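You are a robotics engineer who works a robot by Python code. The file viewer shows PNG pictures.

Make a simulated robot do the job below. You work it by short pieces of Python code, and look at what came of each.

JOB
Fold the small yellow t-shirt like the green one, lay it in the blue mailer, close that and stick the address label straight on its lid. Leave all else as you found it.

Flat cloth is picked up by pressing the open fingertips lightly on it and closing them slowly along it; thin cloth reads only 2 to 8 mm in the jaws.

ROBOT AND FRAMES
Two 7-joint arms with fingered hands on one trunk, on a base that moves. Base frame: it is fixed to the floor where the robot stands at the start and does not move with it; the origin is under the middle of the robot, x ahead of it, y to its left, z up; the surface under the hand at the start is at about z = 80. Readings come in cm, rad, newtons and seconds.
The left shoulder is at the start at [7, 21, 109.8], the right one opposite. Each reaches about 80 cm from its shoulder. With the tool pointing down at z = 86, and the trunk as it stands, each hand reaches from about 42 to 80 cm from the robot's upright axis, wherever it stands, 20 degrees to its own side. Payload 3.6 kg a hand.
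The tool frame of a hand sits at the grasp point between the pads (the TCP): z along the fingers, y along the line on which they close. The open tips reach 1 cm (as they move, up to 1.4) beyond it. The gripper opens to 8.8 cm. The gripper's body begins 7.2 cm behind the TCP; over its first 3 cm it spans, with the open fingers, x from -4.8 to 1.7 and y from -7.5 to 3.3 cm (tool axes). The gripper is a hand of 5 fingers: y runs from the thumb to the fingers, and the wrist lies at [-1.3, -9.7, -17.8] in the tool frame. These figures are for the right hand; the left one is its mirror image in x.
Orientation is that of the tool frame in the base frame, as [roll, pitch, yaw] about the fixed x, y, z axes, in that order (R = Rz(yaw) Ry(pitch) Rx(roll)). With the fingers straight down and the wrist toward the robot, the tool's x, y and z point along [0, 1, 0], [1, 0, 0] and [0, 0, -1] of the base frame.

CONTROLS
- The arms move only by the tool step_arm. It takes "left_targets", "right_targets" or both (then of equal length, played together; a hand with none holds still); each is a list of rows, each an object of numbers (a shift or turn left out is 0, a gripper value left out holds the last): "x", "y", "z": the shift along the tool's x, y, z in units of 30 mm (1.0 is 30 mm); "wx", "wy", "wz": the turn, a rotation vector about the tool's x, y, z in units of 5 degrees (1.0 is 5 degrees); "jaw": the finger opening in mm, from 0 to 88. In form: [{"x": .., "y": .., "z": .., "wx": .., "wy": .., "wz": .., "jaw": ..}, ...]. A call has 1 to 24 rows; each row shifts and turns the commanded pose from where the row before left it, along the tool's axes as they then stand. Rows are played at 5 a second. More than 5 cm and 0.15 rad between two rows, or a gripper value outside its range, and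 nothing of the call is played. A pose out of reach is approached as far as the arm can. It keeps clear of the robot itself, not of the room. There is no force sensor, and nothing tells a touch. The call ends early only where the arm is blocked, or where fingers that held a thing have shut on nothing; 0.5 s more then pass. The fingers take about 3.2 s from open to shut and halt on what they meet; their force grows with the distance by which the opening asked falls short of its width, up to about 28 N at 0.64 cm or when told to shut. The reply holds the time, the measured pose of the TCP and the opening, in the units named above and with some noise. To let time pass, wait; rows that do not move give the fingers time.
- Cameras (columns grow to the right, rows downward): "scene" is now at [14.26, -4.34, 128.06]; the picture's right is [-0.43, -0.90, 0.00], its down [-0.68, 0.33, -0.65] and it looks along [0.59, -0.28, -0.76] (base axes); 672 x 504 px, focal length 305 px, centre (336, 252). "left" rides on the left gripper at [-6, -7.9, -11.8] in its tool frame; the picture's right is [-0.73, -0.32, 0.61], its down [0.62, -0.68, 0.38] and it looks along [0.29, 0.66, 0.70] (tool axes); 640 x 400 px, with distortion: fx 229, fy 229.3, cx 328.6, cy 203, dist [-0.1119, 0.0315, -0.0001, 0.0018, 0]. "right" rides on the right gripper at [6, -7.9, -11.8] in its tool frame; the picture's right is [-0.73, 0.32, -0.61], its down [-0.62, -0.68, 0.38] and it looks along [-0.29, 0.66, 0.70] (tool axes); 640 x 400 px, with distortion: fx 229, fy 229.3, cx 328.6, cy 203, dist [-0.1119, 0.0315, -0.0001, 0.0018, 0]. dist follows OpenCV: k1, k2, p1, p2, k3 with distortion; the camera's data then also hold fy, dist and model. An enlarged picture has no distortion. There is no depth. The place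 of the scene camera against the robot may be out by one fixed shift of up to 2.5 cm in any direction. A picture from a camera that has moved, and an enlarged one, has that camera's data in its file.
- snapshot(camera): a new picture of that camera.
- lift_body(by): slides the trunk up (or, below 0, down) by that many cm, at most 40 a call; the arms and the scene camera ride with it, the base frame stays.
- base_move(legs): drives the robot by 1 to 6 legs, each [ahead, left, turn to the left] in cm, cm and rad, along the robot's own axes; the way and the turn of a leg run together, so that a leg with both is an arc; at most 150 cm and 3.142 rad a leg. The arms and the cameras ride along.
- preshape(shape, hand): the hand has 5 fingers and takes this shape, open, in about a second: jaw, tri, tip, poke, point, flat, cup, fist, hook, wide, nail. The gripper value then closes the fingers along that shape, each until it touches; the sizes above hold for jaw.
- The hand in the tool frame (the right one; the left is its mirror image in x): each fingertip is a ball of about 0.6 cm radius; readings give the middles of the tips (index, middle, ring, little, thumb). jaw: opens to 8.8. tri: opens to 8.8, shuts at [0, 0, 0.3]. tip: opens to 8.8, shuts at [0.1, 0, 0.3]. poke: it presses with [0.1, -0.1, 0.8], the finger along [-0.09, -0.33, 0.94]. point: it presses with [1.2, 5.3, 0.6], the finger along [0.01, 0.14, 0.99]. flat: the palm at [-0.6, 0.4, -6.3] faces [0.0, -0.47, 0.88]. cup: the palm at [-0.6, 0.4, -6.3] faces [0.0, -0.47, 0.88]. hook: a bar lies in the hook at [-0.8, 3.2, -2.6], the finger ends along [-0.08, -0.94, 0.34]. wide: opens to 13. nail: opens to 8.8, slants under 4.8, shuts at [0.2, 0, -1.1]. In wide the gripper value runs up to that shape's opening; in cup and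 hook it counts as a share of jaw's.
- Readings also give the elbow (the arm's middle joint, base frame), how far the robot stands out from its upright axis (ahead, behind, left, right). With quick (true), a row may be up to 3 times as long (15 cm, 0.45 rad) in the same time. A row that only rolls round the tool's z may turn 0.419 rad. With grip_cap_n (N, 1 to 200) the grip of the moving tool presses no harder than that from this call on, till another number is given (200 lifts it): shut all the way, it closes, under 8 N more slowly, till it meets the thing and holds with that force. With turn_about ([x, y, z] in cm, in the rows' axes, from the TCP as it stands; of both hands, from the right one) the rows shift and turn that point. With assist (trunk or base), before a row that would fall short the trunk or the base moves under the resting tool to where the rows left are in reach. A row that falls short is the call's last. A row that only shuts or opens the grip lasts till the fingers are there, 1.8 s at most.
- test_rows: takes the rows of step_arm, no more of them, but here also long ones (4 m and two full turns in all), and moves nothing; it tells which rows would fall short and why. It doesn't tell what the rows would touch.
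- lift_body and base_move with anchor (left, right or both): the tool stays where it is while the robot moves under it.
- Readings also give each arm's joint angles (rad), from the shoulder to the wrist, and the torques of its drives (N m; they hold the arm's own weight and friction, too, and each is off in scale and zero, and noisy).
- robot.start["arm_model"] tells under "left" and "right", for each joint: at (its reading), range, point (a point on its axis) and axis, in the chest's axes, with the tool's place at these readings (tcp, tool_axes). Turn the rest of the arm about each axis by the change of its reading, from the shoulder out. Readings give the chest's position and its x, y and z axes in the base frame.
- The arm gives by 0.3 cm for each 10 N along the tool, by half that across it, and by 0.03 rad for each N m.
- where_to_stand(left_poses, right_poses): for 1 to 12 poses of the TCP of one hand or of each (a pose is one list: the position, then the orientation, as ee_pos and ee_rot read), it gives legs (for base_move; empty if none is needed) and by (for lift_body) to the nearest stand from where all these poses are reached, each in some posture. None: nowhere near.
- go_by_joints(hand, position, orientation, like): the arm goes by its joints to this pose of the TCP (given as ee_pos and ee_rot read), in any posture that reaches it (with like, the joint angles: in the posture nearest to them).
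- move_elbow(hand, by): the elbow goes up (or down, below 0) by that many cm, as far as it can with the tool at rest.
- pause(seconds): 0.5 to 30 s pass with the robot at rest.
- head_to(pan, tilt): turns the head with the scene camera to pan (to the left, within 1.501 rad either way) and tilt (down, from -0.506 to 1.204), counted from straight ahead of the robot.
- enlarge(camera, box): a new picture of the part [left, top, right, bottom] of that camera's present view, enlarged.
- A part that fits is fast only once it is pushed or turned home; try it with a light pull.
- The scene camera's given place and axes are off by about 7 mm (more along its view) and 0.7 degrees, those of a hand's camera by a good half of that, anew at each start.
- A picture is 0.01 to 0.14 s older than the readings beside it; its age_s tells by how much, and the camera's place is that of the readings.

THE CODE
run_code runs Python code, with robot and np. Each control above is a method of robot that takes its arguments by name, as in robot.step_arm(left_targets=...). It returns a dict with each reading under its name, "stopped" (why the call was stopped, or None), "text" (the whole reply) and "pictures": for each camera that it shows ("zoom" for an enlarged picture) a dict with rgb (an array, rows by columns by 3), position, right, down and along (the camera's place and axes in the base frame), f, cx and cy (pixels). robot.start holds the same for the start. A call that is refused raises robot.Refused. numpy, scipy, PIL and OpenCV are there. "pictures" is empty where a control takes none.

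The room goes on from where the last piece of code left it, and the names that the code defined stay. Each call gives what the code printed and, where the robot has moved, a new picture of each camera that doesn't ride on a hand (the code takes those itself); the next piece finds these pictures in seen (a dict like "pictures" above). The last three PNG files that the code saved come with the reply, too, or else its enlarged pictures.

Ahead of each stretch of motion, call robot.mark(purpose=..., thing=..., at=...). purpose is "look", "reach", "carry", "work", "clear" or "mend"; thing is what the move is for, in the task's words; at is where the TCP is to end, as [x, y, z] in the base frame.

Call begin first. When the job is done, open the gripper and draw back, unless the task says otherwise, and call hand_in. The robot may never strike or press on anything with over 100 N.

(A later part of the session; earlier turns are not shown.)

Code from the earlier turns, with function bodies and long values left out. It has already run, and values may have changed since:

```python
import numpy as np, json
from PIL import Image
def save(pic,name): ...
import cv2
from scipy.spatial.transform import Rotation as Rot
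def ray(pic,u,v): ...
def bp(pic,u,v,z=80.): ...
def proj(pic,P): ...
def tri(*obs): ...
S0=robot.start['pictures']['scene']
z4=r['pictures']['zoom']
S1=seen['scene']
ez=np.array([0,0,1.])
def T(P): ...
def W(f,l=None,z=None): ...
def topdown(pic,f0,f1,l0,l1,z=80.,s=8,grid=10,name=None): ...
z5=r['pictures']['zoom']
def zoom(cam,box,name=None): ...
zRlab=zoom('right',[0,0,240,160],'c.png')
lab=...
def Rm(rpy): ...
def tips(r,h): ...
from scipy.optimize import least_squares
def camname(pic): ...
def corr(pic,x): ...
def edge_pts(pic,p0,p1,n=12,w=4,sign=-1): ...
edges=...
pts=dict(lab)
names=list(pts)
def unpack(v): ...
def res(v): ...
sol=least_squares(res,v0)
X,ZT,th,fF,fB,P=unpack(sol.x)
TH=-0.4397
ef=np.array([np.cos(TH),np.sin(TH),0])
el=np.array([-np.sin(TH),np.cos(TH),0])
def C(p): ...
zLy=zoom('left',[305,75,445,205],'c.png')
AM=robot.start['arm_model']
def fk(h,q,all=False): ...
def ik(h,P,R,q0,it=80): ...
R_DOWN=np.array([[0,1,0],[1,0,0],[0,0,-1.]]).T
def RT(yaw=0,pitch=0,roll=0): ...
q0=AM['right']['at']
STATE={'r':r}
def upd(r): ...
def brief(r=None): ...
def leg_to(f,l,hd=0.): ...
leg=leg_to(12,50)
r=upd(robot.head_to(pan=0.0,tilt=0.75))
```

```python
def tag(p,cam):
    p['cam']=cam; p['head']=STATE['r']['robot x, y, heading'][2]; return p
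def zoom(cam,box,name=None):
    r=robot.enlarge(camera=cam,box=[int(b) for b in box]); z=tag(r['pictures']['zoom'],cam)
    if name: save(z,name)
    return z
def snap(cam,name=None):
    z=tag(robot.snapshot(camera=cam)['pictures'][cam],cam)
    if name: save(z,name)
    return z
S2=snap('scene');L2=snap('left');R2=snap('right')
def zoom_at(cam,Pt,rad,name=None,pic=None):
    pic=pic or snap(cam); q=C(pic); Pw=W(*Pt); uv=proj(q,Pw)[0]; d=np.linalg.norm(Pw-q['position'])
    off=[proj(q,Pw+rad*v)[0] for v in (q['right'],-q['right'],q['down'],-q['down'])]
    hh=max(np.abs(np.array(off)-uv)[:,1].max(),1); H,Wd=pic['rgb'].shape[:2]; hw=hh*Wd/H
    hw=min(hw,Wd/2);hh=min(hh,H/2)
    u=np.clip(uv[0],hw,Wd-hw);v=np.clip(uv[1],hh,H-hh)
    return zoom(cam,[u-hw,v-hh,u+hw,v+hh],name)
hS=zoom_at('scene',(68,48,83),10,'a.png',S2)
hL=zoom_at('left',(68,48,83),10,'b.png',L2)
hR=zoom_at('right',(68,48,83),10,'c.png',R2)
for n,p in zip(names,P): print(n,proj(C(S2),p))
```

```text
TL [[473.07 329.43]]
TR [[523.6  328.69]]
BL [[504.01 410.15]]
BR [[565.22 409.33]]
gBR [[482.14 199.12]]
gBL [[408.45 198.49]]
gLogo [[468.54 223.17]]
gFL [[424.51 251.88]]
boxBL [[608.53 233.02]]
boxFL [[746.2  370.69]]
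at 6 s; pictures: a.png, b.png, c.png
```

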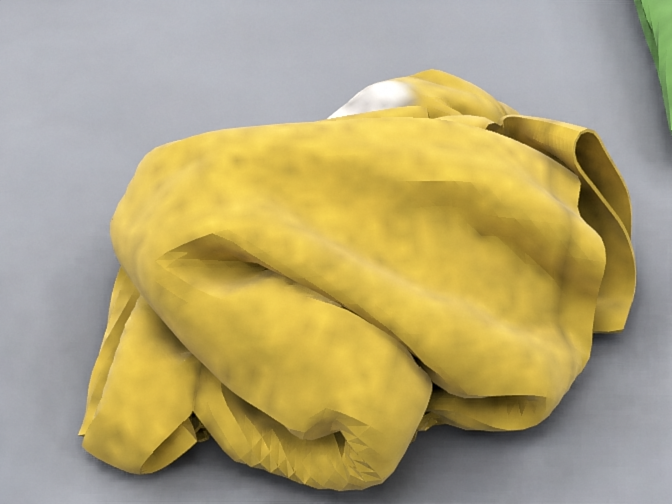

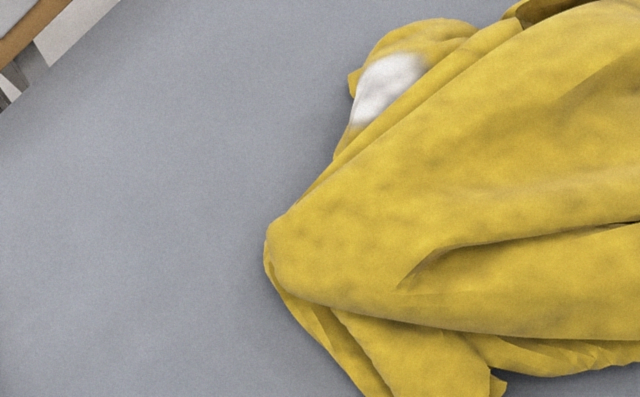

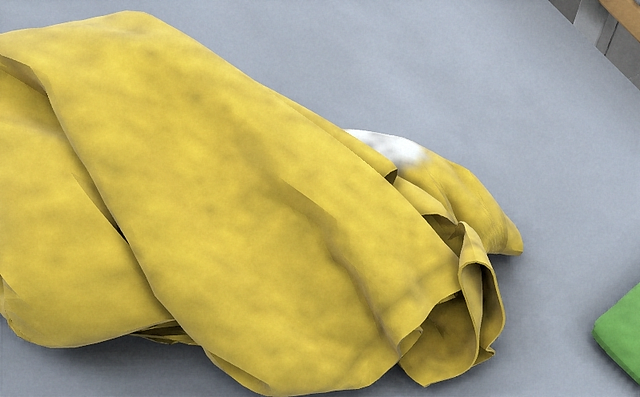

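```python
zS2lab=zoom('scene',[440,310,590,422],'a.png')
for n,p in list(zip(names,P))[:4]: print(n,proj(C(zS2lab),p))
save(L2,'b.png');save(R2,'c.png')
```

```text
TL [[148.28  88.26]]
TR [[374.68  84.91]]
BL [[286.9  449.93]]
BR [[561.17 446.29]]
at 6 s; pictures: a.png, b.png, c.png
```

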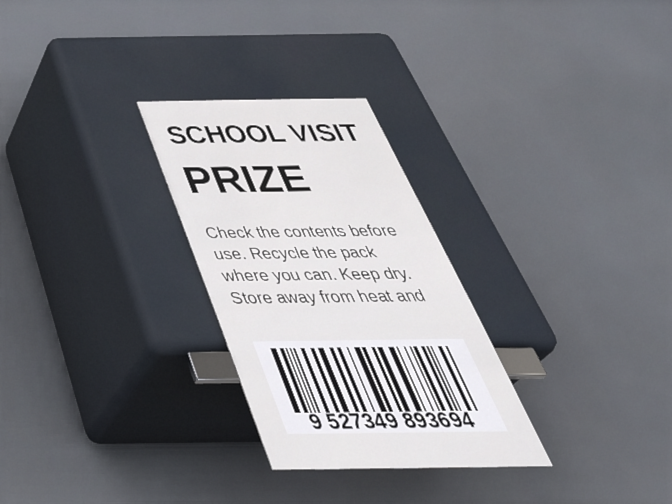

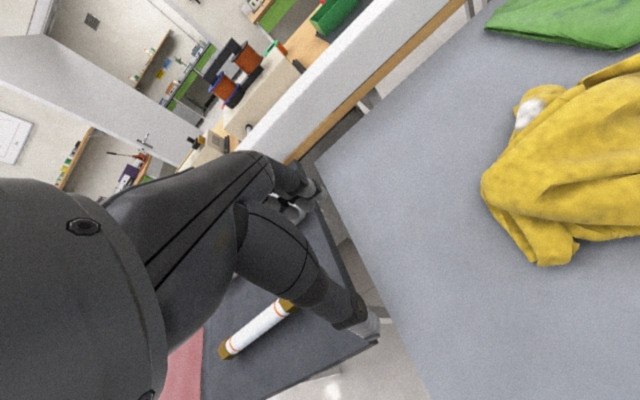

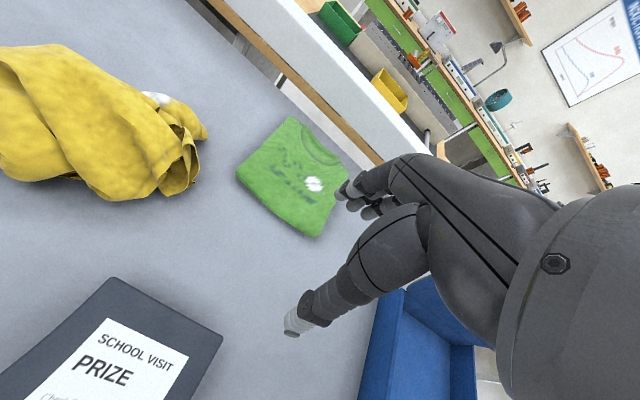

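```python
zR2lab=zoom('right',[40,270,240,400],'a.png')
zS2g=zoom('scene',[395,180,515,270],'b.png')
zR2g=zoom('right',[220,105,380,245],'c.png')
for n,p in list(zip(names,P)): print(n,proj(C(zR2lab),p),proj(C(zS2g),p),proj(C(zR2g),p))
```

```text
TL [[219.46 150.04]] [[437.32 836.89]] [[-263.12  621.32]]
TR [[464.72 255.74]] [[720.31 832.71]] [[ -9.73 730.53]]
BL [[-480.95  875.77]] [[ 610.59 1288.97]] [[-986.74 1371.11]]
BR [[ 50.53 899.12]] [[ 953.42 1284.42]] [[-437.65 1395.22]]
gBR [[ 921.5  -254.06]] [[488.13 107.01]] [[462.19 203.83]]
gBL [[ 761.58 -414.21]] [[ 75.41 103.5 ]] [[296.96  38.37]]
gLogo [[ 826.98 -231.55]] [[411.95 241.7 ]] [[364.54 227.09]]
gFL [[ 614.64 -263.92]] [[165.36 402.53]] [[145.16 193.64]]
boxBL [[1063.3    39.18]] [[1196.01  296.87]] [[608.69 506.79]]
boxFL [[980.44 693.76]] [[1967.1  1067.98]] [[ 523.08 1183.06]]
at 6 s; pictures: a.png, b.png, c.png
```

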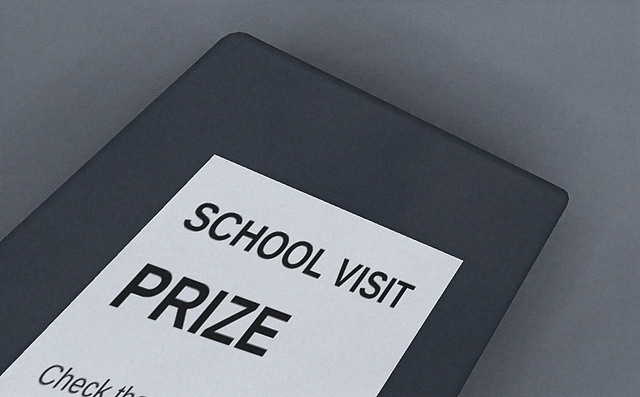

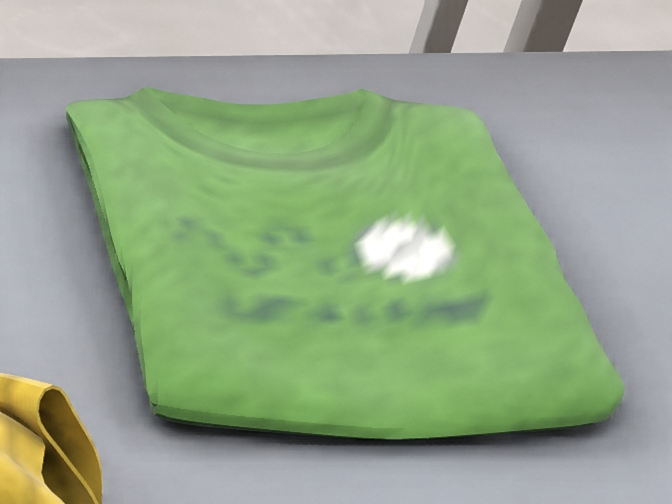

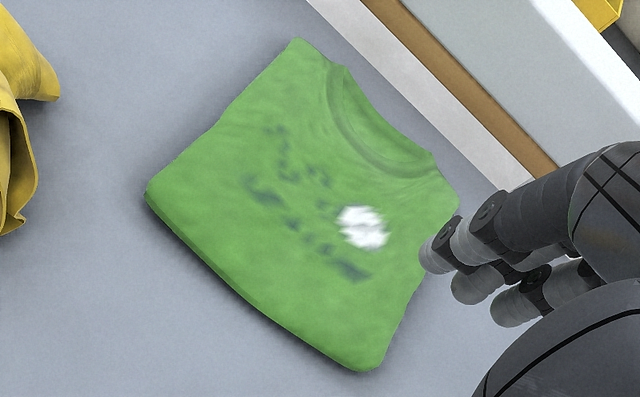

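```python
pts['TL']=lab['TL'][:4]+[(zS2lab,136.5,101),(zR2lab,214,155)]
pts['TR']=lab['TR'][:4]+[(zS2lab,366.5,98),(zR2lab,463.5,261)]
pts['BL']=lab['BL'][:3]+[(zS2lab,272,470)]
pts['BR']=lab['BR'][:3]+[(zS2lab,552.5,466)]
pts['gLogo']=pts['gLogo'][:4]+[(zS2g,405,248),(zR2g,363,228)]
pts['gBL']=pts['gBL'][:4]+[(zS2g,68,105),(zR2g,297,38)]
pts['gFL']=pts['gFL'][:4]+[(zS2g,153,407),(zR2g,145,196)]
edges2=[('F',S2,edge_pts(S2,(170,431),(665,432))),('B',zS2g,edge_pts(zS2g,(10,58),(400,54),n=6,w=6,sign=-1))]
edges=edges[:9]+edges2
MODE=[0]
def corr(pic,x):
    c=pic['cam']; k={'scene':3,'left':9,'right':15}[c]
    R=np.stack([pic['right'],pic['down'],pic['along']],1)
    U,_,Vt=np.linalg.svd(R); R=U@Vt
    pos=np.array(pic['position'],float)+R@x[k:k+3]
    if c=='scene': pos=pos+(Rot.from_euler('z',pic['head']).apply(x[:3]) if MODE[0]==0 else x[:3])
    R2=R@Rot.from_rotvec(np.radians(x[k+3:k+6])).as_matrix()
    q=dict(pic); q.update(position=pos,right=R2[:,0],down=R2[:,1],along=R2[:,2]); return q
sols=[]
for m in (0,1):
    MODE[0]=m
    s_=least_squares(res,sol.x); sols.append(s_); x_,zt,th,fF,fB,P_=unpack(s_.x)
    print(m,x_.reshape(-1,3),zt,th,fF,fB,2*s_.cost)
    for n,p in zip(names,P_): print(n,T(p),tri(*[(corr(a,x_),u,w) for a,u,w in pts[n]])[1])
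```

```text
0 [[-0.8  -1.01 -0.54]
 [-0.88  0.35  0.55]
 [-0.48 -1.33  0.19]
 [-0.16 -0.02  0.31]
 [-0.27 -0.19 -0.35]
 [-0.21 -0.01  0.22]
 [ 0.19 -0.12 -0.27]] 80.10209168491762 -0.4267612699419315 41.50861034137815 103.56431138361802 71.80682489509647
TL [52.31 30.96 87.51] [0.04, 0.02, 0.03, 0.05, 0.08, 0.03]
TR [52.46 23.35 87.53] [0.02, 0.04, 0.01, 0.02, 0.06, 0.02]
BL [40.91 30.7  87.41] [0.04, 0.09, 0.02, 0.1]
BR [41.11 23.03 87.32] [0.11, 0.13, 0.05, 0.07]
gBR [96.93 13.55 80.92] [0.0, 0.02, 0.02]
gBL [97.05 32.7  81.26] [0.12, 0.16, 0.17, 0.02, 0.15, 0.28]
gLogo [86.1  19.72 81.16] [0.06, 0.1, 0.06, 0.08, 0.16, 0.16]
gFL [76.4  32.27 80.8 ] [0.1, 0.16, 0.05, 0.12, 0.21, 0.25]
boxBL [76.39 -5.93 85.88] [0.14, 0.14]
boxFL [46.77 -5.31 86.13] [0.21, 0.21]
1 [[-0.88 -0.65 -1.09]
 [-0.89  0.12  0.06]
 [-0.32 -1.01  0.49]
 [-0.15  0.05  0.31]
 [-0.   -0.15 -0.22]
 [-0.17  0.01  0.11]
 [ 0.16 -0.05 -0.31]] 79.8983451375781 -0.43403387462800136 41.38125960259204 104.01504702772647 40.37066222753713
TL [52.26 30.91 87.6 ] [0.03, 0.04, 0.02, 0.04, 0.03, 0.03]
TR [52.39 23.3  87.58] [0.03, 0.02, 0.01, 0.01, 0.01, 0.02]
BL [40.88 30.71 87.47] [0.02, 0.05, 0.02, 0.04]
BR [41.04 23.05 87.35] [0.08, 0.09, 0.02, 0.02]
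gBR [95.89 13.13 81.63] [0.05, 0.09, 0.12]
gBL [96.81 32.45 81.52] [0.1, 0.07, 0.17, 0.07, 0.14, 0.05]
gLogo [85.99 19.56 81.3 ] [0.03, 0.05, 0.02, 0.04, 0.06, 0.08]
gFL [76.29 32.12 80.97] [0.04, 0.2, 0.01, 0.13, 0.19, 0.13]
boxBL [76.86 -6.11 85.5 ] [0.07, 0.07]
boxFL [46.72 -5.4  85.86] [0.17, 0.17]
at 6 s; pictures: none, as the robot has not moved
```

```python
MODE[0]=1; sol=sols[1]; X,ZT,th,fF,fB,P=unpack(sol.x)
hR1=zoom('right',[125,80,235,200],'a.png')
hL1=zoom('left',[470,60,610,150],'b.png')
hS1=zoom('scene',[295,265,375,325],'c.png')
```

```text
at 6 s; pictures: a.png, b.png, c.png
```

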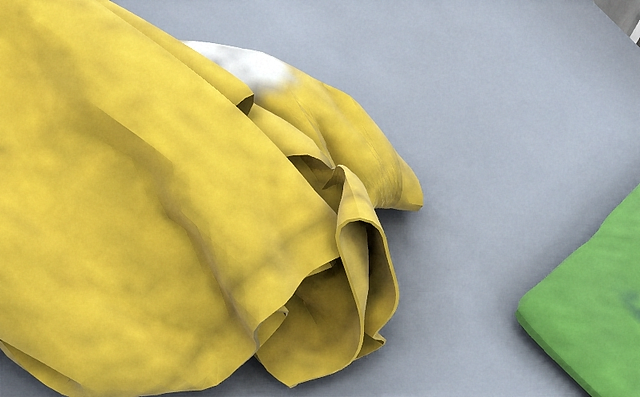

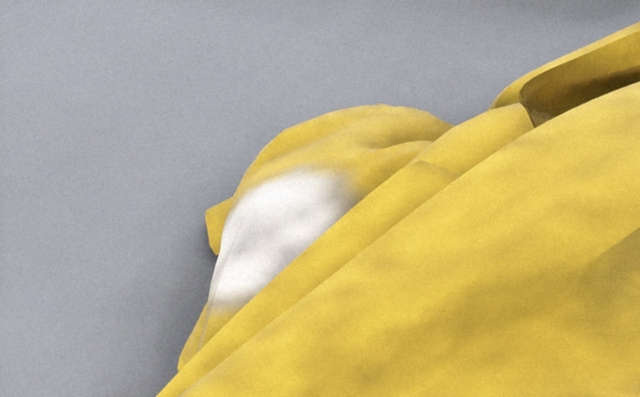

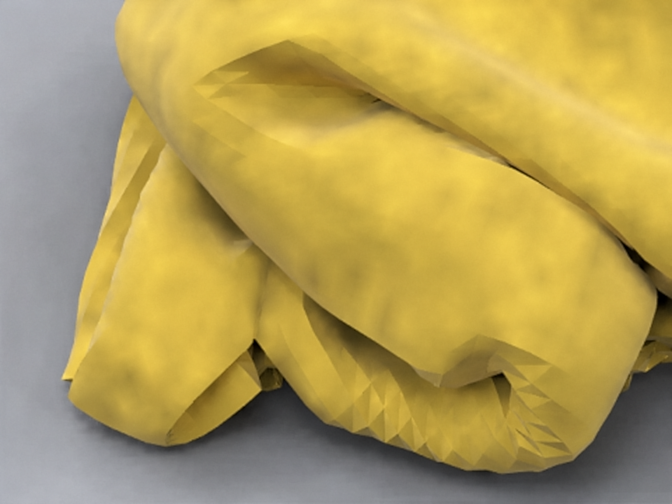

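```python
hL2=zoom('left',[475,180,640,283],'b.png')
def TR(*obs):
    P_,e=tri(*[(C(a),u,w) for a,u,w in obs]); return T(P_),e
print('far tip',TR((hR1,423,207),(zRlab,547,133),(z4,594,163)))
print('hem tube top',TR((hR1,362,220),(hS,588,130),(z4,518,127)))
print('hem corner low',TR((hR1,291,388),(z4,586,319),(z5,513,428)), TR((hR1,291,388),(hS,624,330)))
print('hem corner low2',TR((hR1,385,342),(z4,636,255),(zRlab,486,165)))
print('A left corner',TR((hS1,63,379),(hS,79,435),(z5,42,275)))
print('A front',TR((hS1,168,445),(z5,60,307),(z4,79,425)))
print('crease',TR((hS1,287,41),(hS,212,234),(z4,119,213)))
print('pucker',TR((hS1,505,375),(z5,183,310),(z4,207,375)))
print('logo',TR((hR1,245,65),(hL1,280,230),(hS,378,97)))
```

```text
far tip (array([77.84, 39.33, 80.69]), [0.28, 0.13, 0.27])
hem tube top (array([70.84, 37.94, 87.39]), [0.03, 0.01, 0.03])
hem corner low (array([66.35, 36.29, 80.49]), [0.12, 0.0, 0.12]) (array([66.18, 36.32, 80.85]), [0.0, 0.0])
hem corner low2 (array([70.64, 35.35, 80.41]), [0.05, 0.08, 0.12])
A left corner (array([61.54, 57.7 , 80.19]), [0.11, 0.1, 0.21])
A front (array([59.67, 55.08, 80.74]), [0.14, 0.19, 0.27])
crease (array([65.52, 52.45, 87.27]), [0.03, 0.03, 0.07])
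pucker (array([59.19, 47.8 , 84.08]), [0.21, 0.07, 0.16])
logo (array([74.36, 45.97, 85.77]), [0.03, 0.21, 0.23])
at 6 s; pictures: b.png
```

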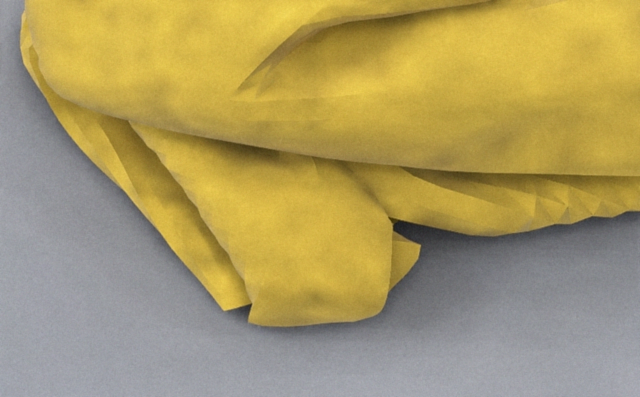

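```python
from scipy.spatial.transform import Slerp
RW=np.stack([ef,el,ez],1)   # table frame -> base frame
def pose(h,r=None):
    r=r or STATE['r']; return T(r[h+'_ee_pos']), RW.T@Rm(r[h+'_ee_rot'])
def ypr(R):
    a=Rot.from_matrix(R@R_DOWN.T).as_euler('ZYX',degrees=True); return np.array([a[0],-a[1],a[2]])
def tipsT(h,r=None):
    r=r or STATE['r']; return T(tips(r,h))
CMD={'left':None,'right':None}; JAW={'left':88.,'right':88.}
def start_pose(h):
    p,R=pose(h)
    return CMD[h] if CMD[h] is not None else (p,R)
def plan(left=None,right=None,step=4.0,rstep=0.13,smooth=1.0,ease=True,start=None):
    """waypoints: (pos,R or None,jaw or None); equal counts for two hands"""
    H={h:w for h,w in(('left',left),('right',right)) if w}
    n=len(next(iter(H.values()))); K={}
    for h,w in H.items():
        assert len(w)==n
        p0,R0_=(start[h] if start and h in start else start_pose(h)); ps=[p0];Rs=[R0_];js=[JAW[h]]
        for x in w:
            x=list(x)+[None]*(3-len(x))
            ps.append(np.array(x[0],float) if x[0] is not None else ps[-1]);Rs.append(x[1] if x[1] is not None else Rs[-1]);js.append(x[2] if x[2] is not None else js[-1])
        K[h]=(np.array(ps),Rot.from_matrix(np.array(Rs)),np.array(js,float))
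    steps=np.broadcast_to(np.array(step,float),(n,))
    dur=np.array([max(max(np.linalg.norm(K[h][0][i+1]-K[h][0][i])/steps[i],(K[h][1][i].inv()*K[h][1][i+1]).magnitude()/rstep,1e-3) for h in H) for i in range(n)])
    tk=np.r_[0,np.cumsum(dur)]; Ttot=tk[-1]
    w=smooth if (ease or n>1) else 0
    N=max(1,int(np.ceil(Ttot+w-1e-6))); out={}
    for h in H:
        ps,Rs,js=K[h]; sl=Slerp(tk,Rs); seq=[]
        for k in range(1,N+1):
            t=k/N*(Ttot+w); tt=np.clip(t-np.linspace(0,w,7),0,Ttot)
            p=np.array([np.interp(tt,tk,ps[:,j]).mean() for j in range(3)]); R=sl(tt).mean().as_matrix()
            seq.append((p,R,float(np.interp(min(t,Ttot),tk,js))))
        out[h]=((ps[0],Rs[0].as_matrix()),seq)
    return out
def rows_of(p0,R0_,seq):
    rows=[]
    for p,R,j in seq:
        d=R0_.T@(p-p0)/3.; w=np.degrees(Rot.from_matrix(R0_.T@R).as_rotvec())/5
        row=dict(x=float(d[0]),y=float(d[1]),z=float(d[2]),wx=float(w[0]),wy=float(w[1]),wz=float(w[2]))
        if j is not None: row['jaw']=float(np.clip(j,0,130))
        rows.append(row); p0,R0_=p,R
    return rows
def test(pl):
    kw={}
    for h,((p0,R0_),seq) in pl.items():
        idx=np.unique(np.linspace(0,len(seq)-1,min(24,len(seq))).round().astype(int))
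        kw[h+'_targets']=rows_of(*pose(h),[seq[i] for i in idx])
    t=robot.test_rows(**kw); print(t['text']); return t
def play(pl,keep=False,quiet=False,**kw):
    R_={h:rows_of(*pl[h][0],pl[h][1]) for h in pl}; N=len(next(iter(R_.values())))
    nch=int(np.ceil(N/24)); b=np.linspace(0,N,nch+1).round().astype(int)
    for i in range(nch):
        r=upd(robot.step_arm(**{h+'_targets':R_[h][b[i]:b[i+1]] for h in pl},**kw))
        bad=r['stopped'] is not None
        for h in pl:
            p,R,j=pl[h][1][b[i+1]-1]; JAW[h]=j if j is not None else JAW[h]; pm,Rm_=pose(h)
            e=np.linalg.norm(pm-p); a=np.degrees(Rot.from_matrix(R.T@Rm_).magnitude())
            CMD[h]=(p,R) if keep and not bad else None
            if not quiet or e>.5: print(f' {h} err={pm-p} ang={a:.1f}')
            if e>2.5: bad=True
        head=r['text'].split('time:')[0].strip()
        if head: print('MSG',head)
        if bad: print('STOP',r['stopped']); CMD.update({h:None for h in pl}); raise RuntimeError('move fell short')
    return r
def move(left=None,right=None,keep=False,opts={},**kw): return play(plan(left,right,**kw),keep=keep,**opts)
def grip(left=None,right=None,n=1,**kw):
    a={}
    for h,j in(('left',left),('right',right)):
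        if j is not None: a[h+'_targets']=[{'jaw':float(j)}]*n; JAW[h]=float(j)
    r=upd(robot.step_arm(**a,**kw)); print('grip',r['left_grip_width'],r['right_grip_width'],r['stopped']); return r
def mark(purpose,thing,at): robot.mark(purpose=purpose,thing=thing,at=[float(v) for v in W(*at)])
r=upd(robot.snapshot(camera='scene')); print(r.keys())
print(pose('left')[0],ypr(pose('left')[1]))
pl=plan(left=[((60.5,56,91),RT(-15),60),((61,55.5,81.4),RT(-15),60),((61,55.5,95),RT(-15)),((60,56,118),RT(-25,35)),((62,56,138),RT(-35,70))])
t=test(pl); print(t.keys())
```

```text
dict_keys(['stopped', 'text', 'taken', 'pictures'])
[ 65.27  69.11 102.52] [ 0.11 -0.21 -0.  ]
every row is in reach
left fingertips at the last pose, as now bent (base frame): [[80.3, 22.5, 142.6], [81.6, 23.1, 142.7], [82.7, 24.1, 142.8], [83.0, 26.1, 143.1], [79.0, 25.8, 133.3]]
dict_keys(['stopped', 'text', 'every row is in reach', 'left fingertips at the last pose, as now bent (base frame)', 'pictures'])
at 6 s; pictures: scene
```

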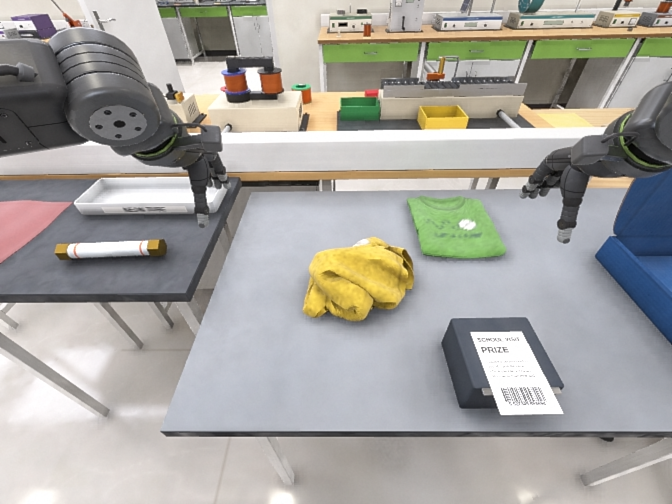

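```python
mark('reach','yellow t-shirt, sleeve end',(61,55.5,81.4))
move(left=[((60.5,57,94),RT(-15),62),((60.8,55.5,87.5),RT(-15),60)])
brief(); print(tipsT('left'))
La=snap('left','a.png'); za=zoom_at('left',(61,55.5,82),6,'b.png',La); zb=zoom_at('scene',(61,55.5,84),8,'c.png')
```

```text
left err=[ 0.02 -0.02  0.  ] ang=0.2
t=7.9 stopped=None
 left: T=[60.82 55.48 87.5 ] grip=6.01 q=[ 1.86  0.58 -2.04  2.09  0.92 -1.03  1.51] elbow=[ 45.09  85.75 116.1 ]
 right: T=[ 61.42  22.35 102.78] grip=8.77 q=[-0.35  2.21  0.43  2.08  1.58 -0.85  0.95] elbow=[ 27.77   5.11 126.9 ]
 base f,l=[11.45 50.12] head-TH=-0.001 chest z=109.71 headpt=[0.002, 0.749]
[[64.2  54.08 87.21]
 [64.59 55.43 87.21]
 [65.05 56.71 87.54]
 [65.52 57.97 88.6 ]
 [57.24 56.39 87.21]]
at 8 s; pictures: scene, a.png, b.png, c.png
```

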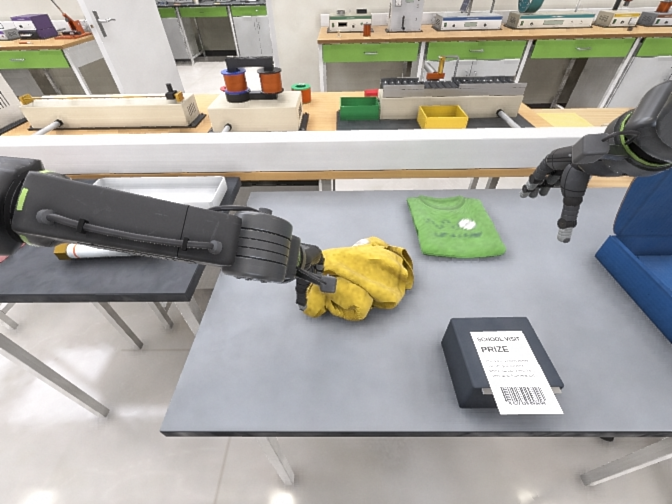

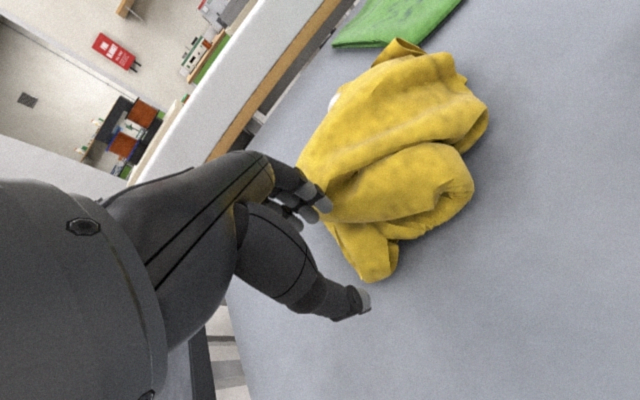

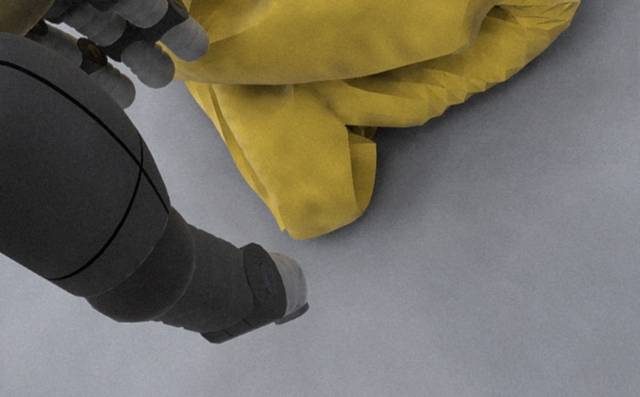

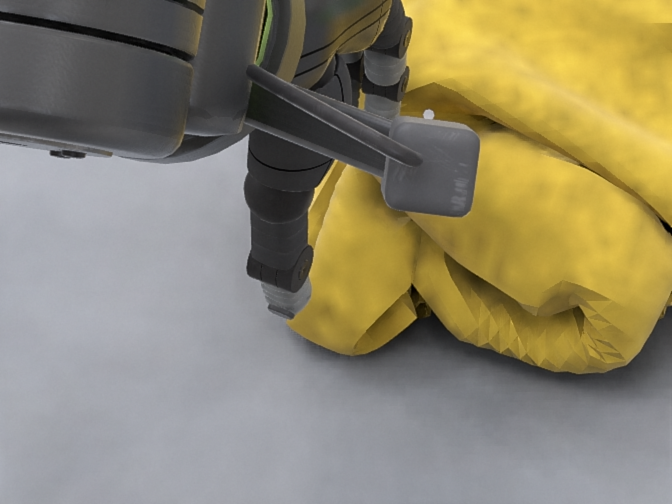

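```python
print('A front low',TR((za,298,240),(hL2,249,323),(hS1,70,402)))
print('A left corner',TR((za,283,231),(hL2,226,310),(hS1,63,379)))
print('A right corner',TR((za,375,141),(hL2,420,245),(hS1,260,388)))
print('A top of opening',TR((za,346,125),(hL2,392,219),(hS1,253,340)))
print('A front right',TR((za,362,212),(hL2,380,314),(hS1,168,445)))
print('A root',TR((za,293,86),(hL2,312,158),(hS1,245,243)))
def draw(pic,Ps,name,col=(255,0,0),lab=True):
    im=np.ascontiguousarray(np.asarray(pic['rgb']).astype(np.uint8)).copy(); q=C(pic)
    for i,p in enumerate(Ps):
        u,v=proj(q,W(*p))[0]; cv2.circle(im,(int(u),int(v)),3,col,-1)
        if lab: cv2.putText(im,str(i),(int(u)+4,int(v)-4),0,.4,col,1)
    Image.fromarray(im).save(name)
def pred_tips(h,p,R,jaw):
    s=-1 if h=='left' else 1; a=jaw/20+.6
    L=np.array([[.5*s,a,.35],[-.9*s,a,.35],[-2.3*s,a,0],[0,-a,.3]]); return np.array(p)+L@R.T
pt=pred_tips('left',(60.2,55.6,82.5),RT(-15),55); print(pt)
draw(za,pt,'a.png'); draw(hS1,pt,'b.png'); draw(hL2,pt,'c.png')
```

```text
A front low (array([61.  , 57.46, 80.25]), [0.02, 0.02, 0.01])
A left corner (array([61.57, 57.64, 80.36]), [0.02, 0.01, 0.02])
A right corner (array([60.71, 53.09, 81.21]), [0.07, 0.03, 0.04])
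A top of opening (array([61.44, 53.25, 82.  ]), [0.05, 0.01, 0.05])
A front right (array([59.73, 55.08, 80.6 ]), [0.08, 0.08, 0.12])
A root (array([63.55, 53.43, 82.73]), [0.05, 0.03, 0.07])
[[63.31 54.25 82.15]
 [63.67 55.6  82.15]
 [64.03 56.95 82.5 ]
 [56.96 56.47 82.2 ]]
at 8 s; pictures: a.png, b.png, c.png
```

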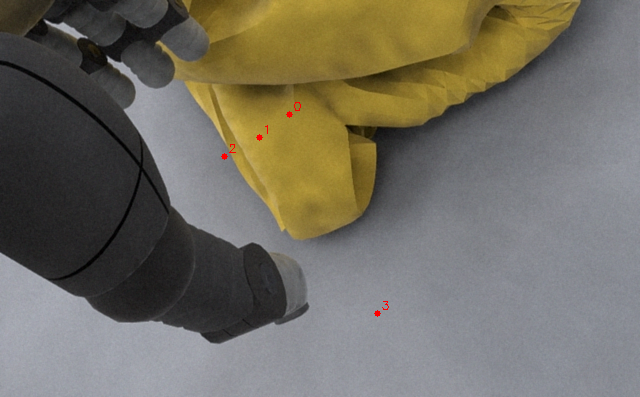

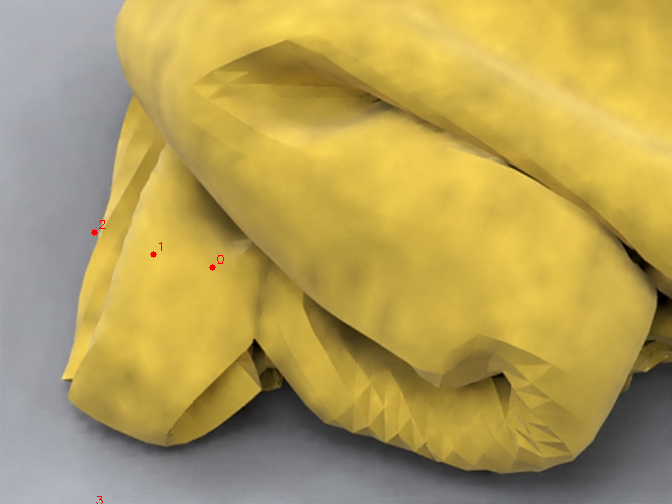

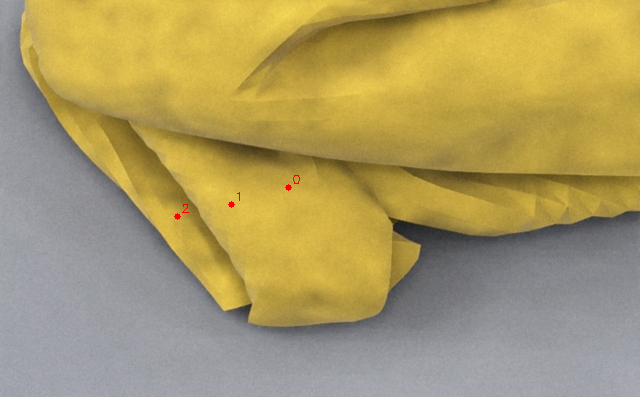

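```python
move(left=[((60.7,55.4,84),RT(-15),50),((61.1,55.3,81.0),RT(-15),50)],step=[3,1.5],keep=True)
print(tipsT('left'),STATE['r']['left_joint torques'])
r=grip(left=0); brief(); print(r['left_fingertips'],r['left_joint torques'])
La=snap('left'); za=zoom_at('left',(61,55.5,82),6,'b.png',La)
```

```text
left err=[-0.05  0.05  0.4 ] ang=0.3
[[63.82 54.11 81.17]
 [64.36 55.41 81.07]
 [64.76 56.78 81.46]
 [65.16 58.01 82.42]
 [58.03 56.25 81.09]] [6.13, -0.09, 3.07, -0.27, 0.17, -0.16, -0.03]
grip 0.0 8.77 None
t=12.4 stopped=None
 left: T=[61.03 55.32 81.44] grip=0.0 q=[ 1.71  0.54 -2.09  2.02  0.74 -0.99  1.58] elbow=[ 46.18  84.83 112.2 ]
 right: T=[ 61.33  22.32 102.8 ] grip=8.77 q=[-0.35  2.21  0.43  2.08  1.57 -0.85  0.95] elbow=[ 27.86   5.15 127.  ]
 base f,l=[11.45 50.13] head-TH=-0.001 chest z=109.83 headpt=[0.002, 0.749]
[[-0.6, 0.69, 0.36], [0.99, 0.2, 0.5], [2.37, -0.12, -0.07], [3.58, 0.0, -0.89], [0.01, -0.38, 0.36]] [6.0, -0.67, 2.37, -0.58, 0.36, -0.12, -0.16]
at 13 s; pictures: scene, b.png
```

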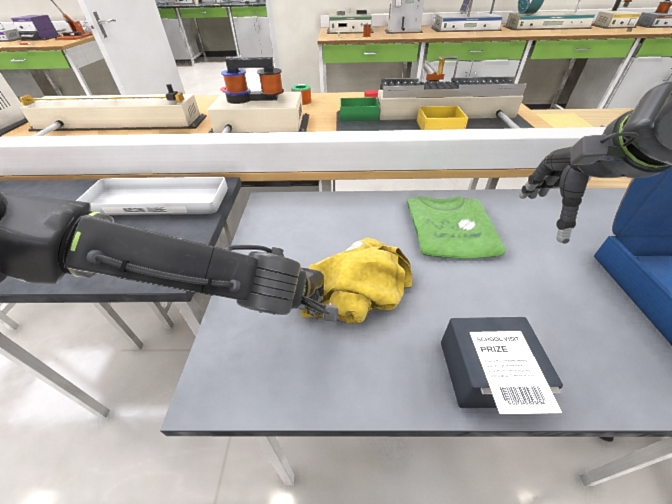

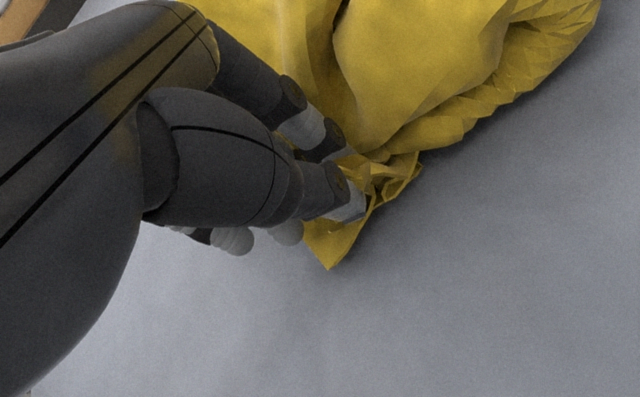

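```python
mark('work','yellow t-shirt, lift it out of the heap',(62,56,138))
move(left=[((61,55.3,85),RT(-15)),((61,55.5,98),RT(-17,8))],step=[2,3])
brief(); print(STATE['r']['left_fingertips'])
La=snap('left','a.png'); Ra=snap('right','b.png')
```

```text
left err=[-0.01  0.06  0.07] ang=0.2
t=14.9 stopped=None
 left: T=[60.99 55.56 98.07] grip=0.0 q=[ 2.05  0.67 -1.94  2.17  1.05 -1.06  1.42] elbow=[ 42.05  87.97 120.9 ]
 right: T=[ 61.44  22.36 102.77] grip=8.77 q=[-0.35  2.21  0.43  2.08  1.57 -0.85  0.95] elbow=[ 27.86   5.15 127.  ]
 base f,l=[11.45 50.12] head-TH=-0.001 chest z=109.88 headpt=[0.002, 0.749]
[[-0.59, 0.76, 0.51], [1.04, 0.03, 0.48], [2.37, -0.12, -0.07], [3.58, 0.0, -0.89], [-0.08, -0.3, 0.37]]
at 15 s; pictures: scene, a.png, b.png
```

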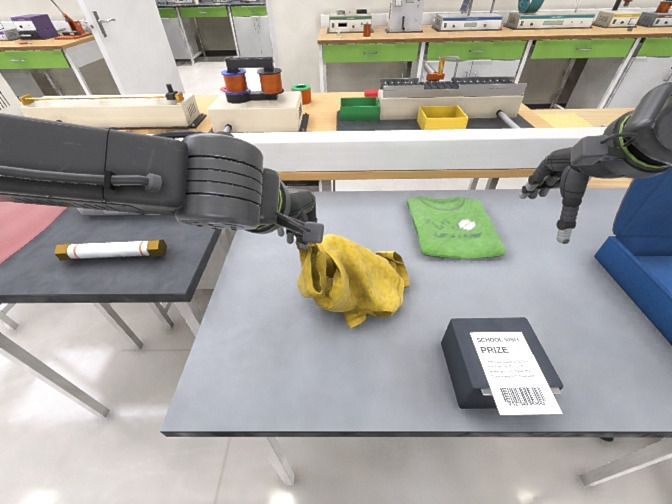

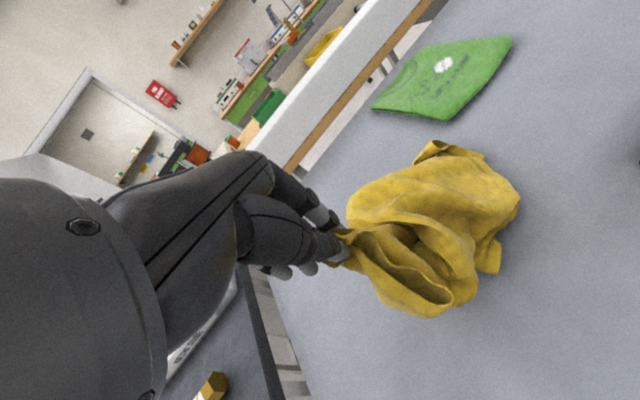

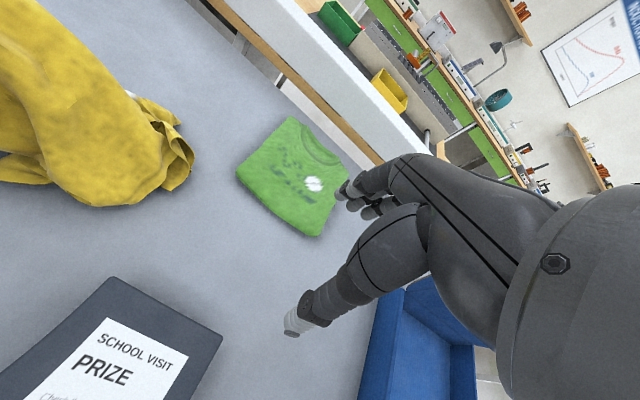

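```python
move(left=[((62,56,116),RT(-25,35)),((65,56,135),RT(-35,68))],step=3.5)
r=upd(robot.head_to(pan=0.0,tilt=0.55))
brief(); print(STATE['r']['left_fingertips'])
La=snap('left','a.png'); Ra=snap('right','b.png')
```

```text
left err=[-0.11 -0.08 -0.02] ang=0.3
t=20.2 stopped=None
 left: T=[ 64.93  55.88 134.99] grip=0.0 q=[ 2.18  0.88 -1.53  1.97  0.56 -0.56  1.42] elbow=[ 36.4   92.94 122.5 ]
 right: T=[ 61.42  22.39 102.78] grip=8.77 q=[-0.35  2.21  0.43  2.08  1.57 -0.85  0.95] elbow=[ 27.86   5.15 127.  ]
 base f,l=[11.45 50.12] head-TH=-0.001 chest z=109.87 headpt=[0.0, 0.55]
[[-0.62, 0.89, 0.47], [1.04, 0.03, 0.48], [2.37, -0.12, -0.07], [3.58, 0.0, -0.89], [-0.15, -0.22, 0.33]]
at 20 s; pictures: scene, a.png, b.png
```

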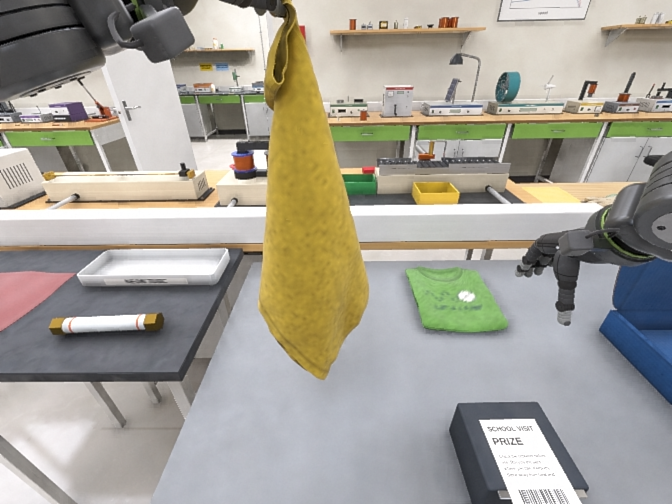

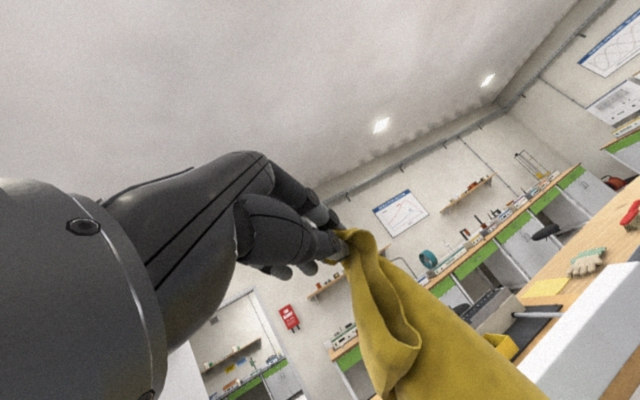

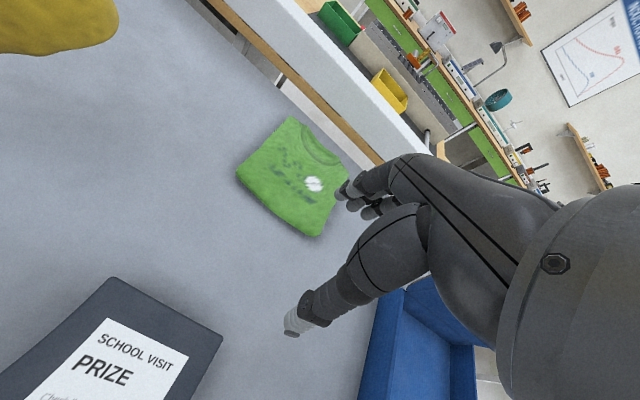

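```python
Sa=snap('scene')
s1=zoom('scene',[200,0,400,150],'a.png'); s2=zoom('scene',[215,235,415,385],'b.png'); s3=zoom('left',[290,200,560,400],'c.png')
def bpf(pic,u,v,f):
    o,d=ray(C(pic),u,v); o=T(o);d=T(d); return o+d*(f-o[0])/d[0]
for uv in[(324,379),(259,308),(368,298),(270,105)]: print(uv,bpf(Sa,*uv,65))
```

```text
(324, 379) [65.   53.56 78.67]
(259, 308) [65.   63.34 96.88]
(368, 298) [65.   45.9  98.85]
(270, 105) [ 65.    57.67 126.4 ]
at 20 s; pictures: a.png, b.png, c.png
```

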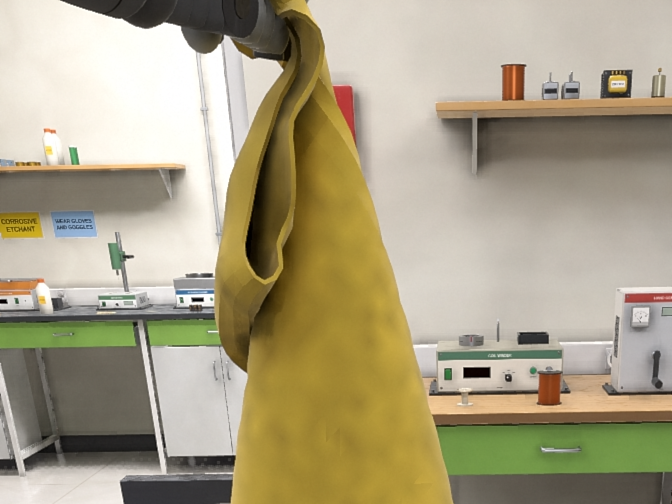

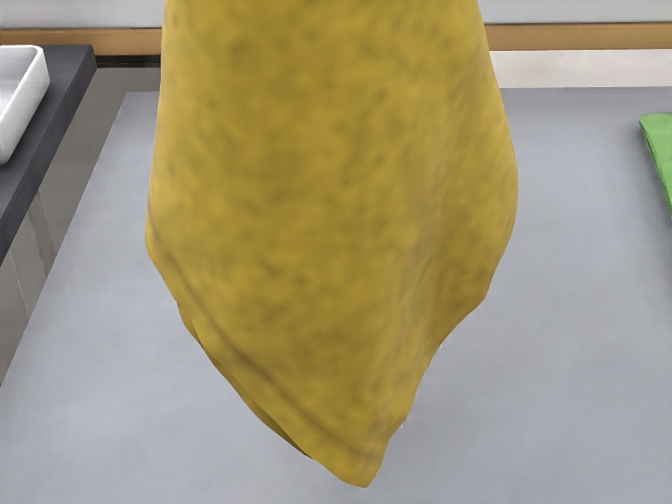

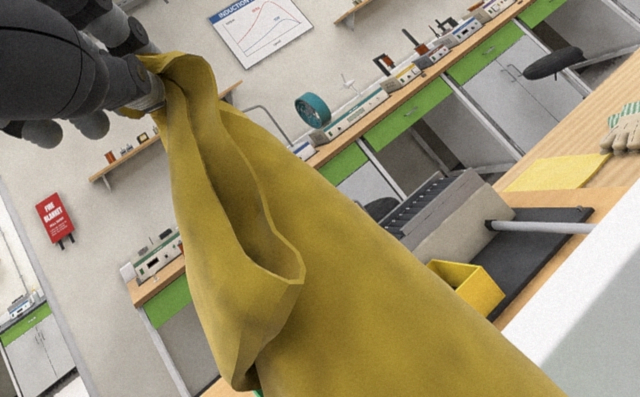

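```python
pl=plan(left=[((63,56,137),RT(-85,68))],right=[((63,31,108),RT(0,0,70),70)],step=3,rstep=.11)
t=test(pl)
if 'every row is in reach' in t['text']:
    mark('reach','yellow t-shirt, other shoulder',(63,31,108))
    play(pl); brief()
    Sa=snap('scene'); Ra=snap('right','a.png'); La=snap('left','b.png')
```

```text
every row is in reach
left fingertips at the last pose, as now bent (base frame): [[79.9, 23.3, 137.6], [81.6, 23.1, 136.9], [83.0, 23.1, 136.9], [84.5, 23.5, 137.4], [80.6, 23.7, 136.7]]
right fingertips at the last pose, as now bent (base frame): [[74.7, -0.4, 108.5], [74.6, -0.8, 107.1], [74.3, -1.5, 105.9], [73.3, -3.2, 105.2], [65.6, 3.5, 108.0]]
 left err=[-0.07 -0.02 -0.02] ang=0.3
 right err=[-0.08  0.06  0.07] ang=0.3
t=24.1 stopped=None
 left: T=[ 62.93  55.98 136.98] grip=0.0 q=[ 2.41  0.69 -2.1   1.35  0.76  0.92  1.62] elbow=[ 36.62  88.73 127.7 ]
 right: T=[ 62.92  31.06 108.07] grip=7.0 q=[-0.89  1.81  0.91  1.98  2.62 -0.36  0.39] elbow=[ 27.37  -0.16 114.5 ]
 base f,l=[11.45 50.12] head-TH=-0.001 chest z=109.87 headpt=[0.0, 0.55]
at 24 s; pictures: scene, a.png, b.png
```

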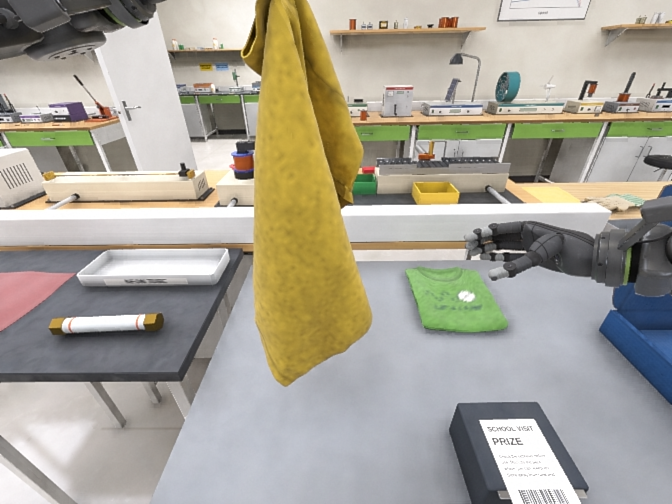

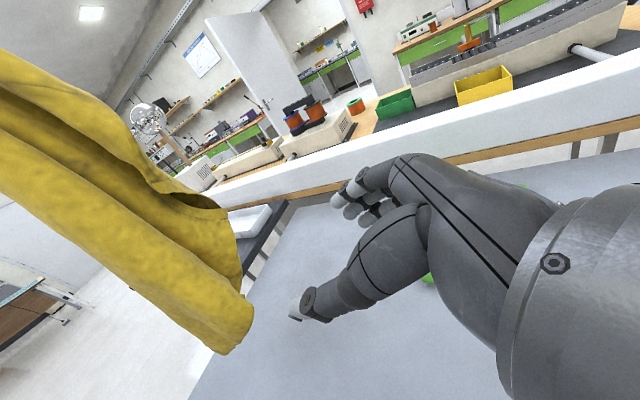

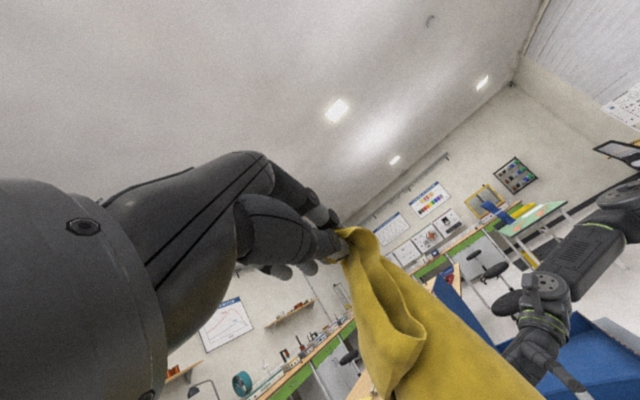

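```python
s1=zoom('scene',[190,20,450,215],'a.png'); s2=zoom('right',[0,30,300,220],'b.png'); s3=zoom('right',[40,160,330,365],'c.png')
```

```text
at 24 s; pictures: a.png, b.png, c.png
```

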